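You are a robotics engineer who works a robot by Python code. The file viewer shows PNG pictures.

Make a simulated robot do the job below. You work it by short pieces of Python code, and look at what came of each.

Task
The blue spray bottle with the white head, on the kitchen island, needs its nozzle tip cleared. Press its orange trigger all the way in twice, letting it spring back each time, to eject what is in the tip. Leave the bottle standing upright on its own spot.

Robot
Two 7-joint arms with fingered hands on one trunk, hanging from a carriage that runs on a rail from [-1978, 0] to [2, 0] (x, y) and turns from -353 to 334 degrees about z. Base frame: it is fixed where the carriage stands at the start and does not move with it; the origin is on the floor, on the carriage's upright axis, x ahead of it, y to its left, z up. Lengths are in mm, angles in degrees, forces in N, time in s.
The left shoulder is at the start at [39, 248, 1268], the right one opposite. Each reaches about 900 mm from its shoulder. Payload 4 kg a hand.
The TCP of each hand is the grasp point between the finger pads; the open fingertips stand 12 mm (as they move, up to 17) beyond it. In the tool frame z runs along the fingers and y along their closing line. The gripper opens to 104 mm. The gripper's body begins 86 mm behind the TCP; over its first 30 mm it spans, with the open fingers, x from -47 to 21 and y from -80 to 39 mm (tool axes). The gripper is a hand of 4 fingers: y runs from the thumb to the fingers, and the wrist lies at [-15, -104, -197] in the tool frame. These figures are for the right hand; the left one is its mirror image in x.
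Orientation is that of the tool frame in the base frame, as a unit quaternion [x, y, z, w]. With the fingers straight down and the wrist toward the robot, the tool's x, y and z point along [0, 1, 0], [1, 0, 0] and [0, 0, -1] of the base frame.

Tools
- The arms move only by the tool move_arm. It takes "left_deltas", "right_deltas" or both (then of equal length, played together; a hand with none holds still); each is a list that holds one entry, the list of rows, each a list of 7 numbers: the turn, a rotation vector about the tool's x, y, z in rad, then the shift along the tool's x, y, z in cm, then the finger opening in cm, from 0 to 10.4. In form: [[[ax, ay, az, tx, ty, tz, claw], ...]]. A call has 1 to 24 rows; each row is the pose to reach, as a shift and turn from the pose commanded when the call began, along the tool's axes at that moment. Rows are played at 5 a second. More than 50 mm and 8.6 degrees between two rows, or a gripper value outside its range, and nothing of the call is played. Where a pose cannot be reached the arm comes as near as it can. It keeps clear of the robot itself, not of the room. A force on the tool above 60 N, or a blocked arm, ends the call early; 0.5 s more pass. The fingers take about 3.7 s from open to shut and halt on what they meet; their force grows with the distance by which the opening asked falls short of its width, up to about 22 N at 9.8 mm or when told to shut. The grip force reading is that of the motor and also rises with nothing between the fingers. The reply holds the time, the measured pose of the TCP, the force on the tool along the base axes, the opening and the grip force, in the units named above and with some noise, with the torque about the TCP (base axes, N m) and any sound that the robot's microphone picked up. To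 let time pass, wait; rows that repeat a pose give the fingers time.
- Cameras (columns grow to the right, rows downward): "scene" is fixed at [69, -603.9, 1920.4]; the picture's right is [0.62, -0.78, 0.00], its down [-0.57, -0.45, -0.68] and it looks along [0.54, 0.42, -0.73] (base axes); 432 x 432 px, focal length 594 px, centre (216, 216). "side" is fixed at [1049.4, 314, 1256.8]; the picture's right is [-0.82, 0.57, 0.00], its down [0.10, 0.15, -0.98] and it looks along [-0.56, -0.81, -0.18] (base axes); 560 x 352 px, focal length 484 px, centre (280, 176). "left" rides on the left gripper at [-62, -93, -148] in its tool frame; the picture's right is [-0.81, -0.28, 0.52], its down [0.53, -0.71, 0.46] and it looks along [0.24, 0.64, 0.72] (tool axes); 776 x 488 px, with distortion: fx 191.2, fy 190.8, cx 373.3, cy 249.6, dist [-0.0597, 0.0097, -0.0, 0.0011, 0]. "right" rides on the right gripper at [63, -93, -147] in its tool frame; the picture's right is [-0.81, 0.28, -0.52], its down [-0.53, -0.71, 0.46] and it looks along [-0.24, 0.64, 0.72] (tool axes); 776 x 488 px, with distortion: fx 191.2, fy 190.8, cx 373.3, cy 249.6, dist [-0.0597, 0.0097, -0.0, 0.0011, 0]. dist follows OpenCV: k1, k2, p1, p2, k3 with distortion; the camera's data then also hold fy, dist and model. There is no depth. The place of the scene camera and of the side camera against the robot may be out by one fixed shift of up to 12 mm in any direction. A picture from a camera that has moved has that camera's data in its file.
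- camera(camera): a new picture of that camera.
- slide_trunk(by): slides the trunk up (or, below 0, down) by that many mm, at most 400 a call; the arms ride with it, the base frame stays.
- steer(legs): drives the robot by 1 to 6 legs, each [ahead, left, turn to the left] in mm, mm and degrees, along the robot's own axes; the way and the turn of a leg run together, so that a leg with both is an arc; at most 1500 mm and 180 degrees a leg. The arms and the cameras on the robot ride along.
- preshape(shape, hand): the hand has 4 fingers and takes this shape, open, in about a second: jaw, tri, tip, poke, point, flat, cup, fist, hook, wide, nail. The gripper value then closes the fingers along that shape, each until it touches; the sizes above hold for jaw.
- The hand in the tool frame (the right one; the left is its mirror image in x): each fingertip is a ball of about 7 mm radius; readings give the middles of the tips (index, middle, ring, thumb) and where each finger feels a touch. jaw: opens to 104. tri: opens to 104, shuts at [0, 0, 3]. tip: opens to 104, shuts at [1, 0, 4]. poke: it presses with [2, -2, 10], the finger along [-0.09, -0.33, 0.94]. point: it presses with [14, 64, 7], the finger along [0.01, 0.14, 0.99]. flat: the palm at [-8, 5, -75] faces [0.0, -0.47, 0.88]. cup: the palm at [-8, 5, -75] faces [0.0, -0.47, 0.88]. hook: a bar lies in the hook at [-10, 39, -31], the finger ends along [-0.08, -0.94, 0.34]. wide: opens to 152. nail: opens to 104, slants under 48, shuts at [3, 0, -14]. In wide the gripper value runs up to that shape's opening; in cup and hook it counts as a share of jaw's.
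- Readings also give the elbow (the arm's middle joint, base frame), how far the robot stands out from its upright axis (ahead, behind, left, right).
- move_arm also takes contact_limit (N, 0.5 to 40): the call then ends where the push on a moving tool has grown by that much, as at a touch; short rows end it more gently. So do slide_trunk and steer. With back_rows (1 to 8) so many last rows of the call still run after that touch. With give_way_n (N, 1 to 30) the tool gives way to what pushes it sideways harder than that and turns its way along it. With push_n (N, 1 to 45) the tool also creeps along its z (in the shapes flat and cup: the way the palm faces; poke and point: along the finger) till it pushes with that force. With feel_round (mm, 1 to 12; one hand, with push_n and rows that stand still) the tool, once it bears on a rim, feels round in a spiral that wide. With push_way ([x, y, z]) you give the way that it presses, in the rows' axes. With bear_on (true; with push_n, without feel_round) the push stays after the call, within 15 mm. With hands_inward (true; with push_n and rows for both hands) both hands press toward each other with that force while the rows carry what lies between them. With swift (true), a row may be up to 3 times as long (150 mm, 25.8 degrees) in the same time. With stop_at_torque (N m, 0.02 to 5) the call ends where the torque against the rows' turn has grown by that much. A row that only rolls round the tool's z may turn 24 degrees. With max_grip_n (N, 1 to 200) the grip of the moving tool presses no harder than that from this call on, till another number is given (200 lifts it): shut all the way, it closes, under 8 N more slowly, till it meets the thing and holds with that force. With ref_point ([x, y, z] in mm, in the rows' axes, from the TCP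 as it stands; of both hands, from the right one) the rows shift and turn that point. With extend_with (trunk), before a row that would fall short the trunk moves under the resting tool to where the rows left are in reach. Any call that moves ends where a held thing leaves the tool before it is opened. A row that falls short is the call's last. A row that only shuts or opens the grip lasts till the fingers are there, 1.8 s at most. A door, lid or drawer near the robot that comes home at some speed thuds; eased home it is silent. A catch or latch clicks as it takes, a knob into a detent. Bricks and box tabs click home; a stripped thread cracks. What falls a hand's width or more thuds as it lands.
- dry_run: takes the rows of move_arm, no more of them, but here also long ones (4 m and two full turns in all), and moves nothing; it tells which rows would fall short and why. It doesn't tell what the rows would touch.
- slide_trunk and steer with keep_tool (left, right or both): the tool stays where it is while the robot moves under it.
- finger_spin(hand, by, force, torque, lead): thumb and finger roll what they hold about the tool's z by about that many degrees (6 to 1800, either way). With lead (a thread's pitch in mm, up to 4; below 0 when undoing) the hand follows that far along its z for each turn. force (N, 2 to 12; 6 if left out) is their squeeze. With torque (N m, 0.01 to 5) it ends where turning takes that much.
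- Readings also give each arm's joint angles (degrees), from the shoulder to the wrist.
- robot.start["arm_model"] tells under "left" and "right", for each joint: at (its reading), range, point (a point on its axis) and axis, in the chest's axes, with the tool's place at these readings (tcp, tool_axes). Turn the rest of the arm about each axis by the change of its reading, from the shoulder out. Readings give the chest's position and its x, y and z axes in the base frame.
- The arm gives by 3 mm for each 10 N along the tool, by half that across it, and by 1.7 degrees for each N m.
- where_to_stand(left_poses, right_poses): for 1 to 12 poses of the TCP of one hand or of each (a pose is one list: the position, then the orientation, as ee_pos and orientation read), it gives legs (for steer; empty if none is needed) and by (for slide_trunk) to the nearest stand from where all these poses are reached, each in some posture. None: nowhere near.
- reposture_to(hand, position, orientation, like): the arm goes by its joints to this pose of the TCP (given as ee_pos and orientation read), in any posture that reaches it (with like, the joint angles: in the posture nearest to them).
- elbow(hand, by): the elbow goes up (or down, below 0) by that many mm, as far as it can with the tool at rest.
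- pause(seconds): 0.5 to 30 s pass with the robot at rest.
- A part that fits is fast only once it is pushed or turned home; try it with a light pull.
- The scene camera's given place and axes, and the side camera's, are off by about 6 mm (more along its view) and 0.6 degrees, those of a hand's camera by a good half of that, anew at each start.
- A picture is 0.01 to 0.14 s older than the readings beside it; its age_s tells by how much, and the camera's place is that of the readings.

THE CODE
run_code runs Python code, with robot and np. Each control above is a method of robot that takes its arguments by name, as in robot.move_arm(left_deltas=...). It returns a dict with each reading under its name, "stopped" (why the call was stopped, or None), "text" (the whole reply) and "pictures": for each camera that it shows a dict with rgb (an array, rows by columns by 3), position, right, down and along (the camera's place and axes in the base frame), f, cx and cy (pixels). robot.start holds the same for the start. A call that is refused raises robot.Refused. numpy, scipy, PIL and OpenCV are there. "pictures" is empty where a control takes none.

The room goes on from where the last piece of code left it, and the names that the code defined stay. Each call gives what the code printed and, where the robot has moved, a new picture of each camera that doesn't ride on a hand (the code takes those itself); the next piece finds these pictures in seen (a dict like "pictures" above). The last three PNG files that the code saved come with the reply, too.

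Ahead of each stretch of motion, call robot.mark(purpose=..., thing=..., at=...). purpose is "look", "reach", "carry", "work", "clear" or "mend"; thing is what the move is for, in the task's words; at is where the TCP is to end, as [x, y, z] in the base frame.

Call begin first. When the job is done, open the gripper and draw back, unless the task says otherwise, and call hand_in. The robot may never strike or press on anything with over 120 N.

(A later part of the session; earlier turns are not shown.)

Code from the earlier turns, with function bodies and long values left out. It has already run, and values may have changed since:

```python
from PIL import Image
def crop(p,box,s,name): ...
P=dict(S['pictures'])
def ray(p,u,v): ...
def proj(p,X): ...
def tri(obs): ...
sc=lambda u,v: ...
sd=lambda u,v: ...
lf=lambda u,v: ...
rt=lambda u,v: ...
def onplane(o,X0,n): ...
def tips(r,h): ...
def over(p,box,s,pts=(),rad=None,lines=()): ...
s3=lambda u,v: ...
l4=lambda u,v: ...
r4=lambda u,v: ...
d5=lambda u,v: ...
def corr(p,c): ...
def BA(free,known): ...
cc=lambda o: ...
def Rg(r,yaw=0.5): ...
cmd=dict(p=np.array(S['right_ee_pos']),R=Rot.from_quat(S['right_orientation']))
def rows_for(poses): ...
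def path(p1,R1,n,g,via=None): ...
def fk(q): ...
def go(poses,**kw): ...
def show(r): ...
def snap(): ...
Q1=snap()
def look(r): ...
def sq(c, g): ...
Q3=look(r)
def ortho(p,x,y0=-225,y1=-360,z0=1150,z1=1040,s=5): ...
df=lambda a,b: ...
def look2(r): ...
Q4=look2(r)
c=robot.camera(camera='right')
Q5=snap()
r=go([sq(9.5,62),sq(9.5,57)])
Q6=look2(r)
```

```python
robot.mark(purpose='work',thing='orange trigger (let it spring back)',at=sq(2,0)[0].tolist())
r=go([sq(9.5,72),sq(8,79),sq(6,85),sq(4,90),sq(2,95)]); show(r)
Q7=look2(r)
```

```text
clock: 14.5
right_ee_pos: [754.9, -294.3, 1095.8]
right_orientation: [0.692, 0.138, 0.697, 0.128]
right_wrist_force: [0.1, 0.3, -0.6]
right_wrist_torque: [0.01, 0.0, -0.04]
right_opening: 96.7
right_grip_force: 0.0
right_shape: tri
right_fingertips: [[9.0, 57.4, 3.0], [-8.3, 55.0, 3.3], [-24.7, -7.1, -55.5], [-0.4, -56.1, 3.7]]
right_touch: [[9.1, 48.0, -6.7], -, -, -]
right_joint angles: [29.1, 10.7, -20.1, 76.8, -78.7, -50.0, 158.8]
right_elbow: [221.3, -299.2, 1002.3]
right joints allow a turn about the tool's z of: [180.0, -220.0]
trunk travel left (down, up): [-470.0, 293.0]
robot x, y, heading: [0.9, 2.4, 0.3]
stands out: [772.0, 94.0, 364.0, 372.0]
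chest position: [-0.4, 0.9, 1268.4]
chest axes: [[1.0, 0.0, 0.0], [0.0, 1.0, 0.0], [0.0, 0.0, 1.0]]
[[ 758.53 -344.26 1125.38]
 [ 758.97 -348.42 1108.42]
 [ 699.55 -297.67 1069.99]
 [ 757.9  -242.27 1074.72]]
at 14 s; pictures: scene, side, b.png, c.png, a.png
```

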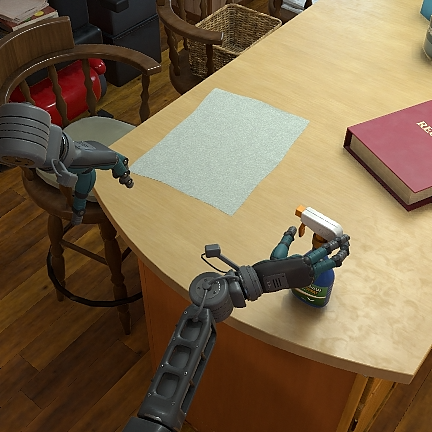

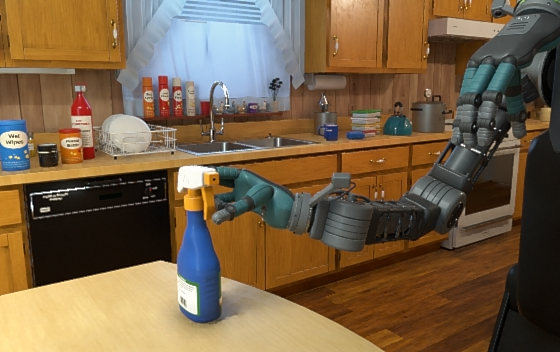

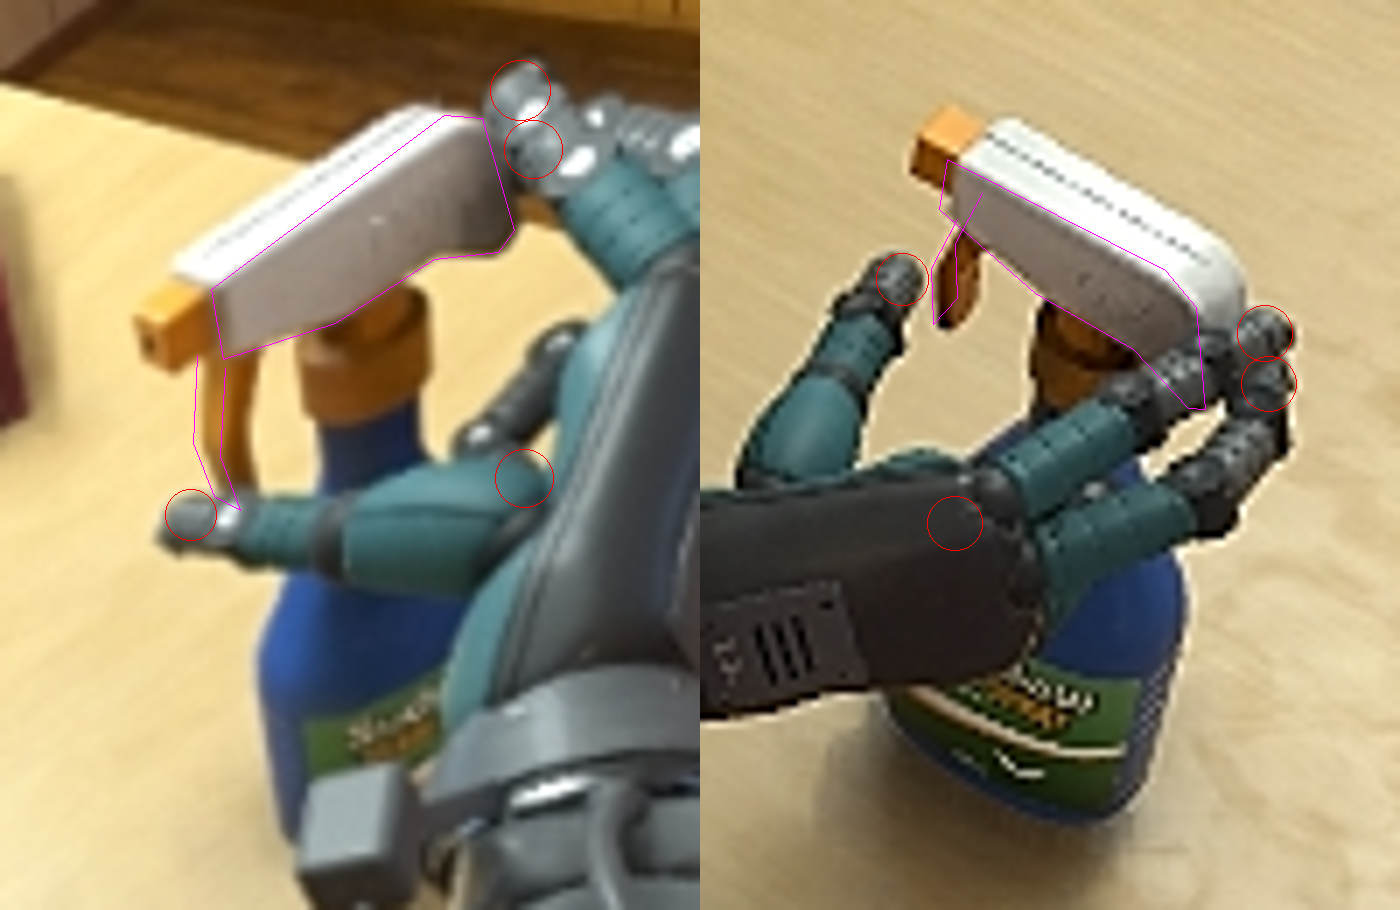

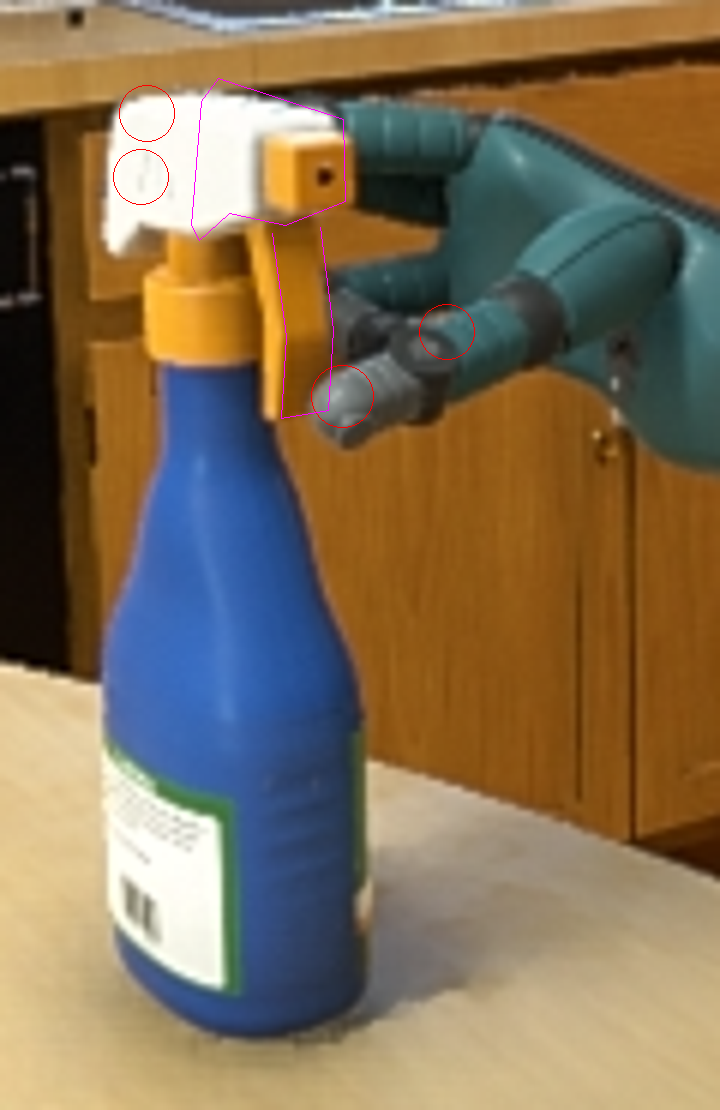

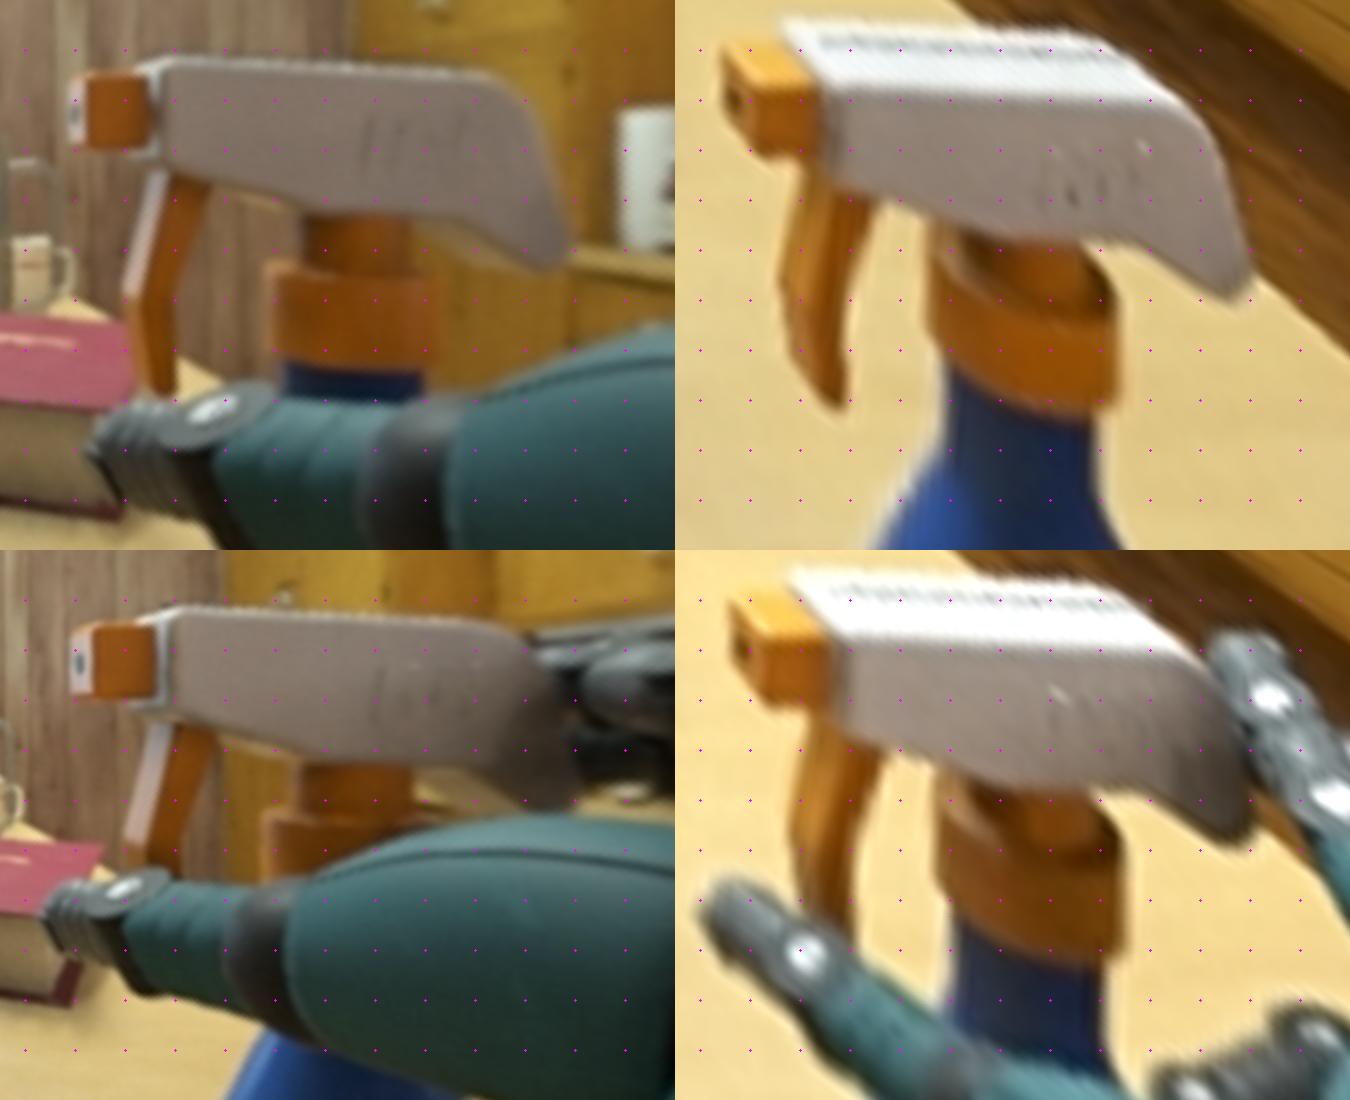

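```python
pe=cmd['p']-cmd['R'].apply([0,0,130])
robot.mark(purpose='clear',thing='blue spray bottle',at=pe.tolist())
ps=[(cmd['p']+cmd['R'].apply([0,0.5,-0.5]),cmd['R'],101)]+path(pe,cmd['R'],10,104)
r=go(ps); show(r)
Q8=look2(r)
a=[np.array(over(q['scene'],(270,190,370,320),6)) for q in (P,Q8)]
Image.fromarray(np.hstack(a)).save('b.png')
a=[np.array(over(q['side'],(150,150,260,340),5)) for q in (P,Q8)]
Image.fromarray(np.hstack(a)).save('c.png')
```

```text
clock: 18.2
right_ee_pos: [627.2, -294.6, 1095.7]
right_orientation: [0.692, 0.138, 0.697, 0.128]
right_wrist_force: [0.0, 0.3, -0.6]
right_wrist_torque: [0.0, -0.02, -0.04]
right_opening: 103.0
right_grip_force: 0.1
right_shape: tri
right_fingertips: [[8.0, 56.7, 3.4], [-7.6, 59.4, 3.7], [-24.7, -7.1, -55.5], [0.6, -60.1, 2.4]]
right_joint angles: [8.1, 17.8, -19.3, 106.7, -73.7, -56.3, 149.9]
right_elbow: [110.5, -337.1, 962.4]
right joints allow a turn about the tool's z of: [90.0, -170.0]
trunk travel left (down, up): [-470.0, 293.0]
robot x, y, heading: [0.9, 2.4, 0.3]
stands out: [643.0, 94.0, 364.0, 408.0]
chest position: [-0.4, 0.9, 1268.5]
chest axes: [[1.0, 0.0, 0.0001], [0.0, 1.0, 0.0], [-0.0001, 0.0, 1.0]]
[[ 631.23 -344.28 1124.1 ]
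 [ 631.72 -352.54 1110.6 ]
 [ 571.85 -297.97 1069.89]
 [ 628.84 -238.5  1074.06]]
at 18 s; pictures: scene, side, a.png, b.png, c.png
```

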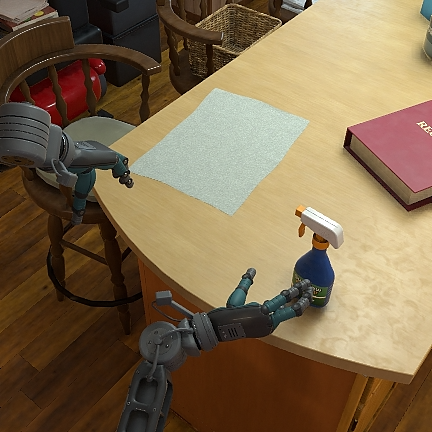

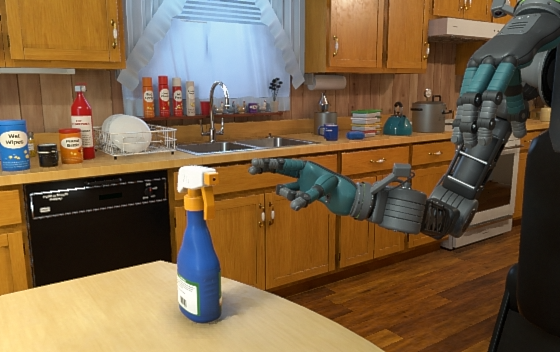

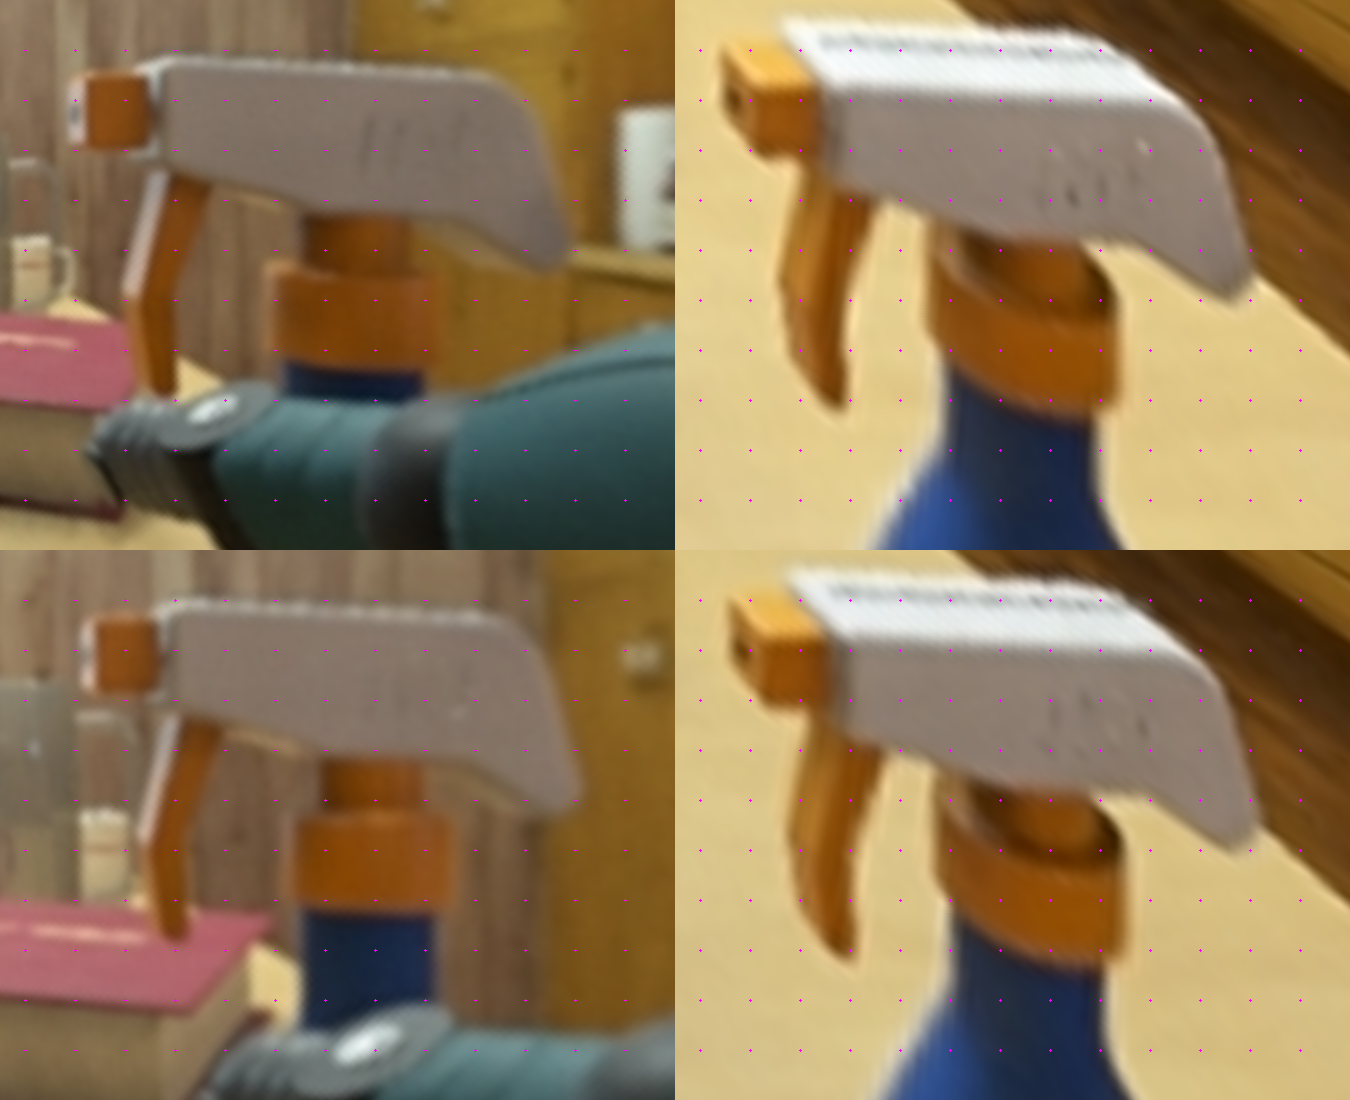

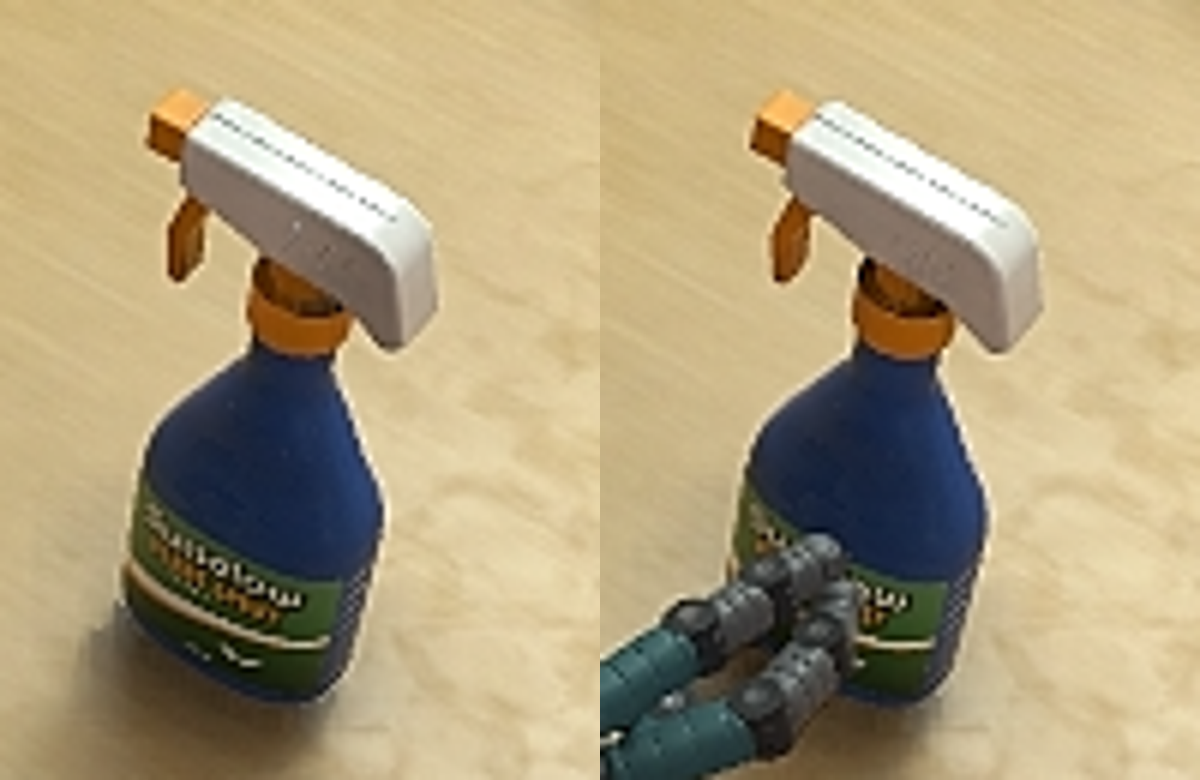

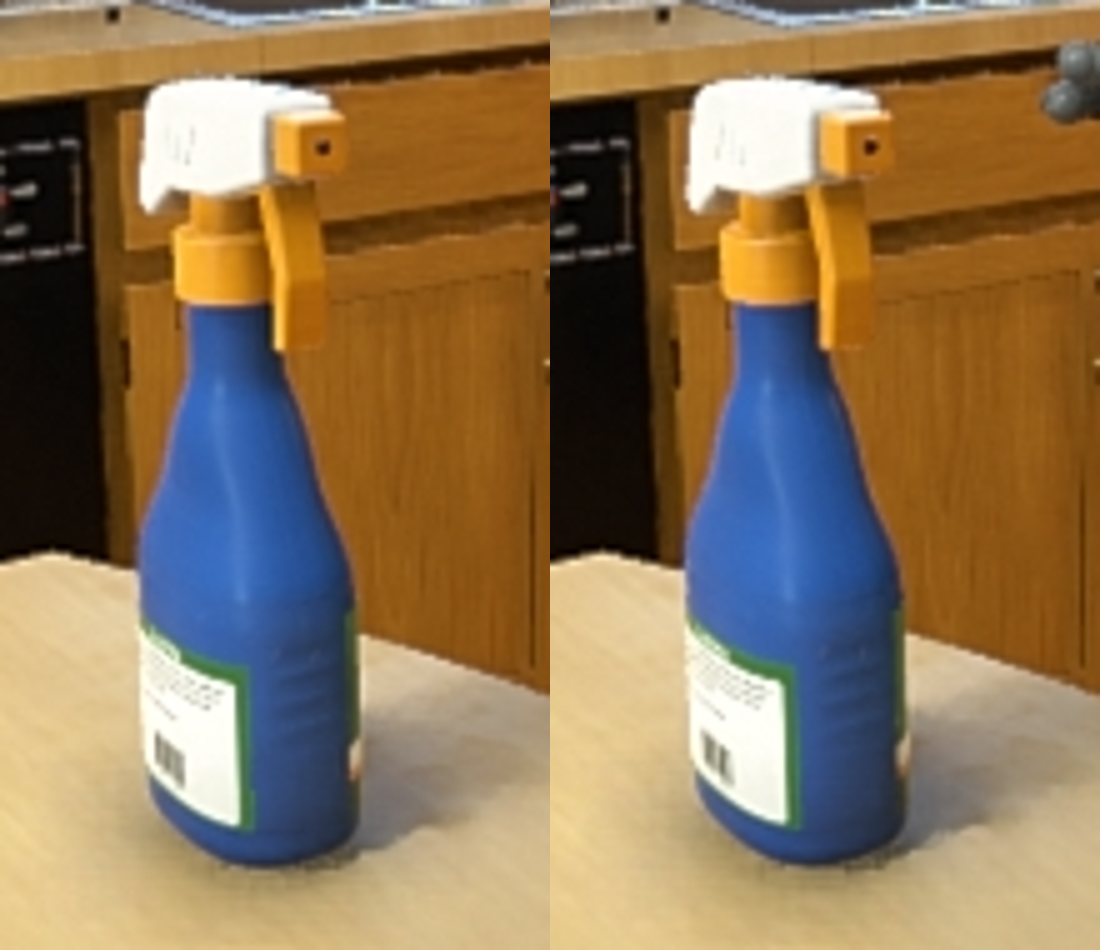

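Request:
hand_in()

```text
Handed in.
```

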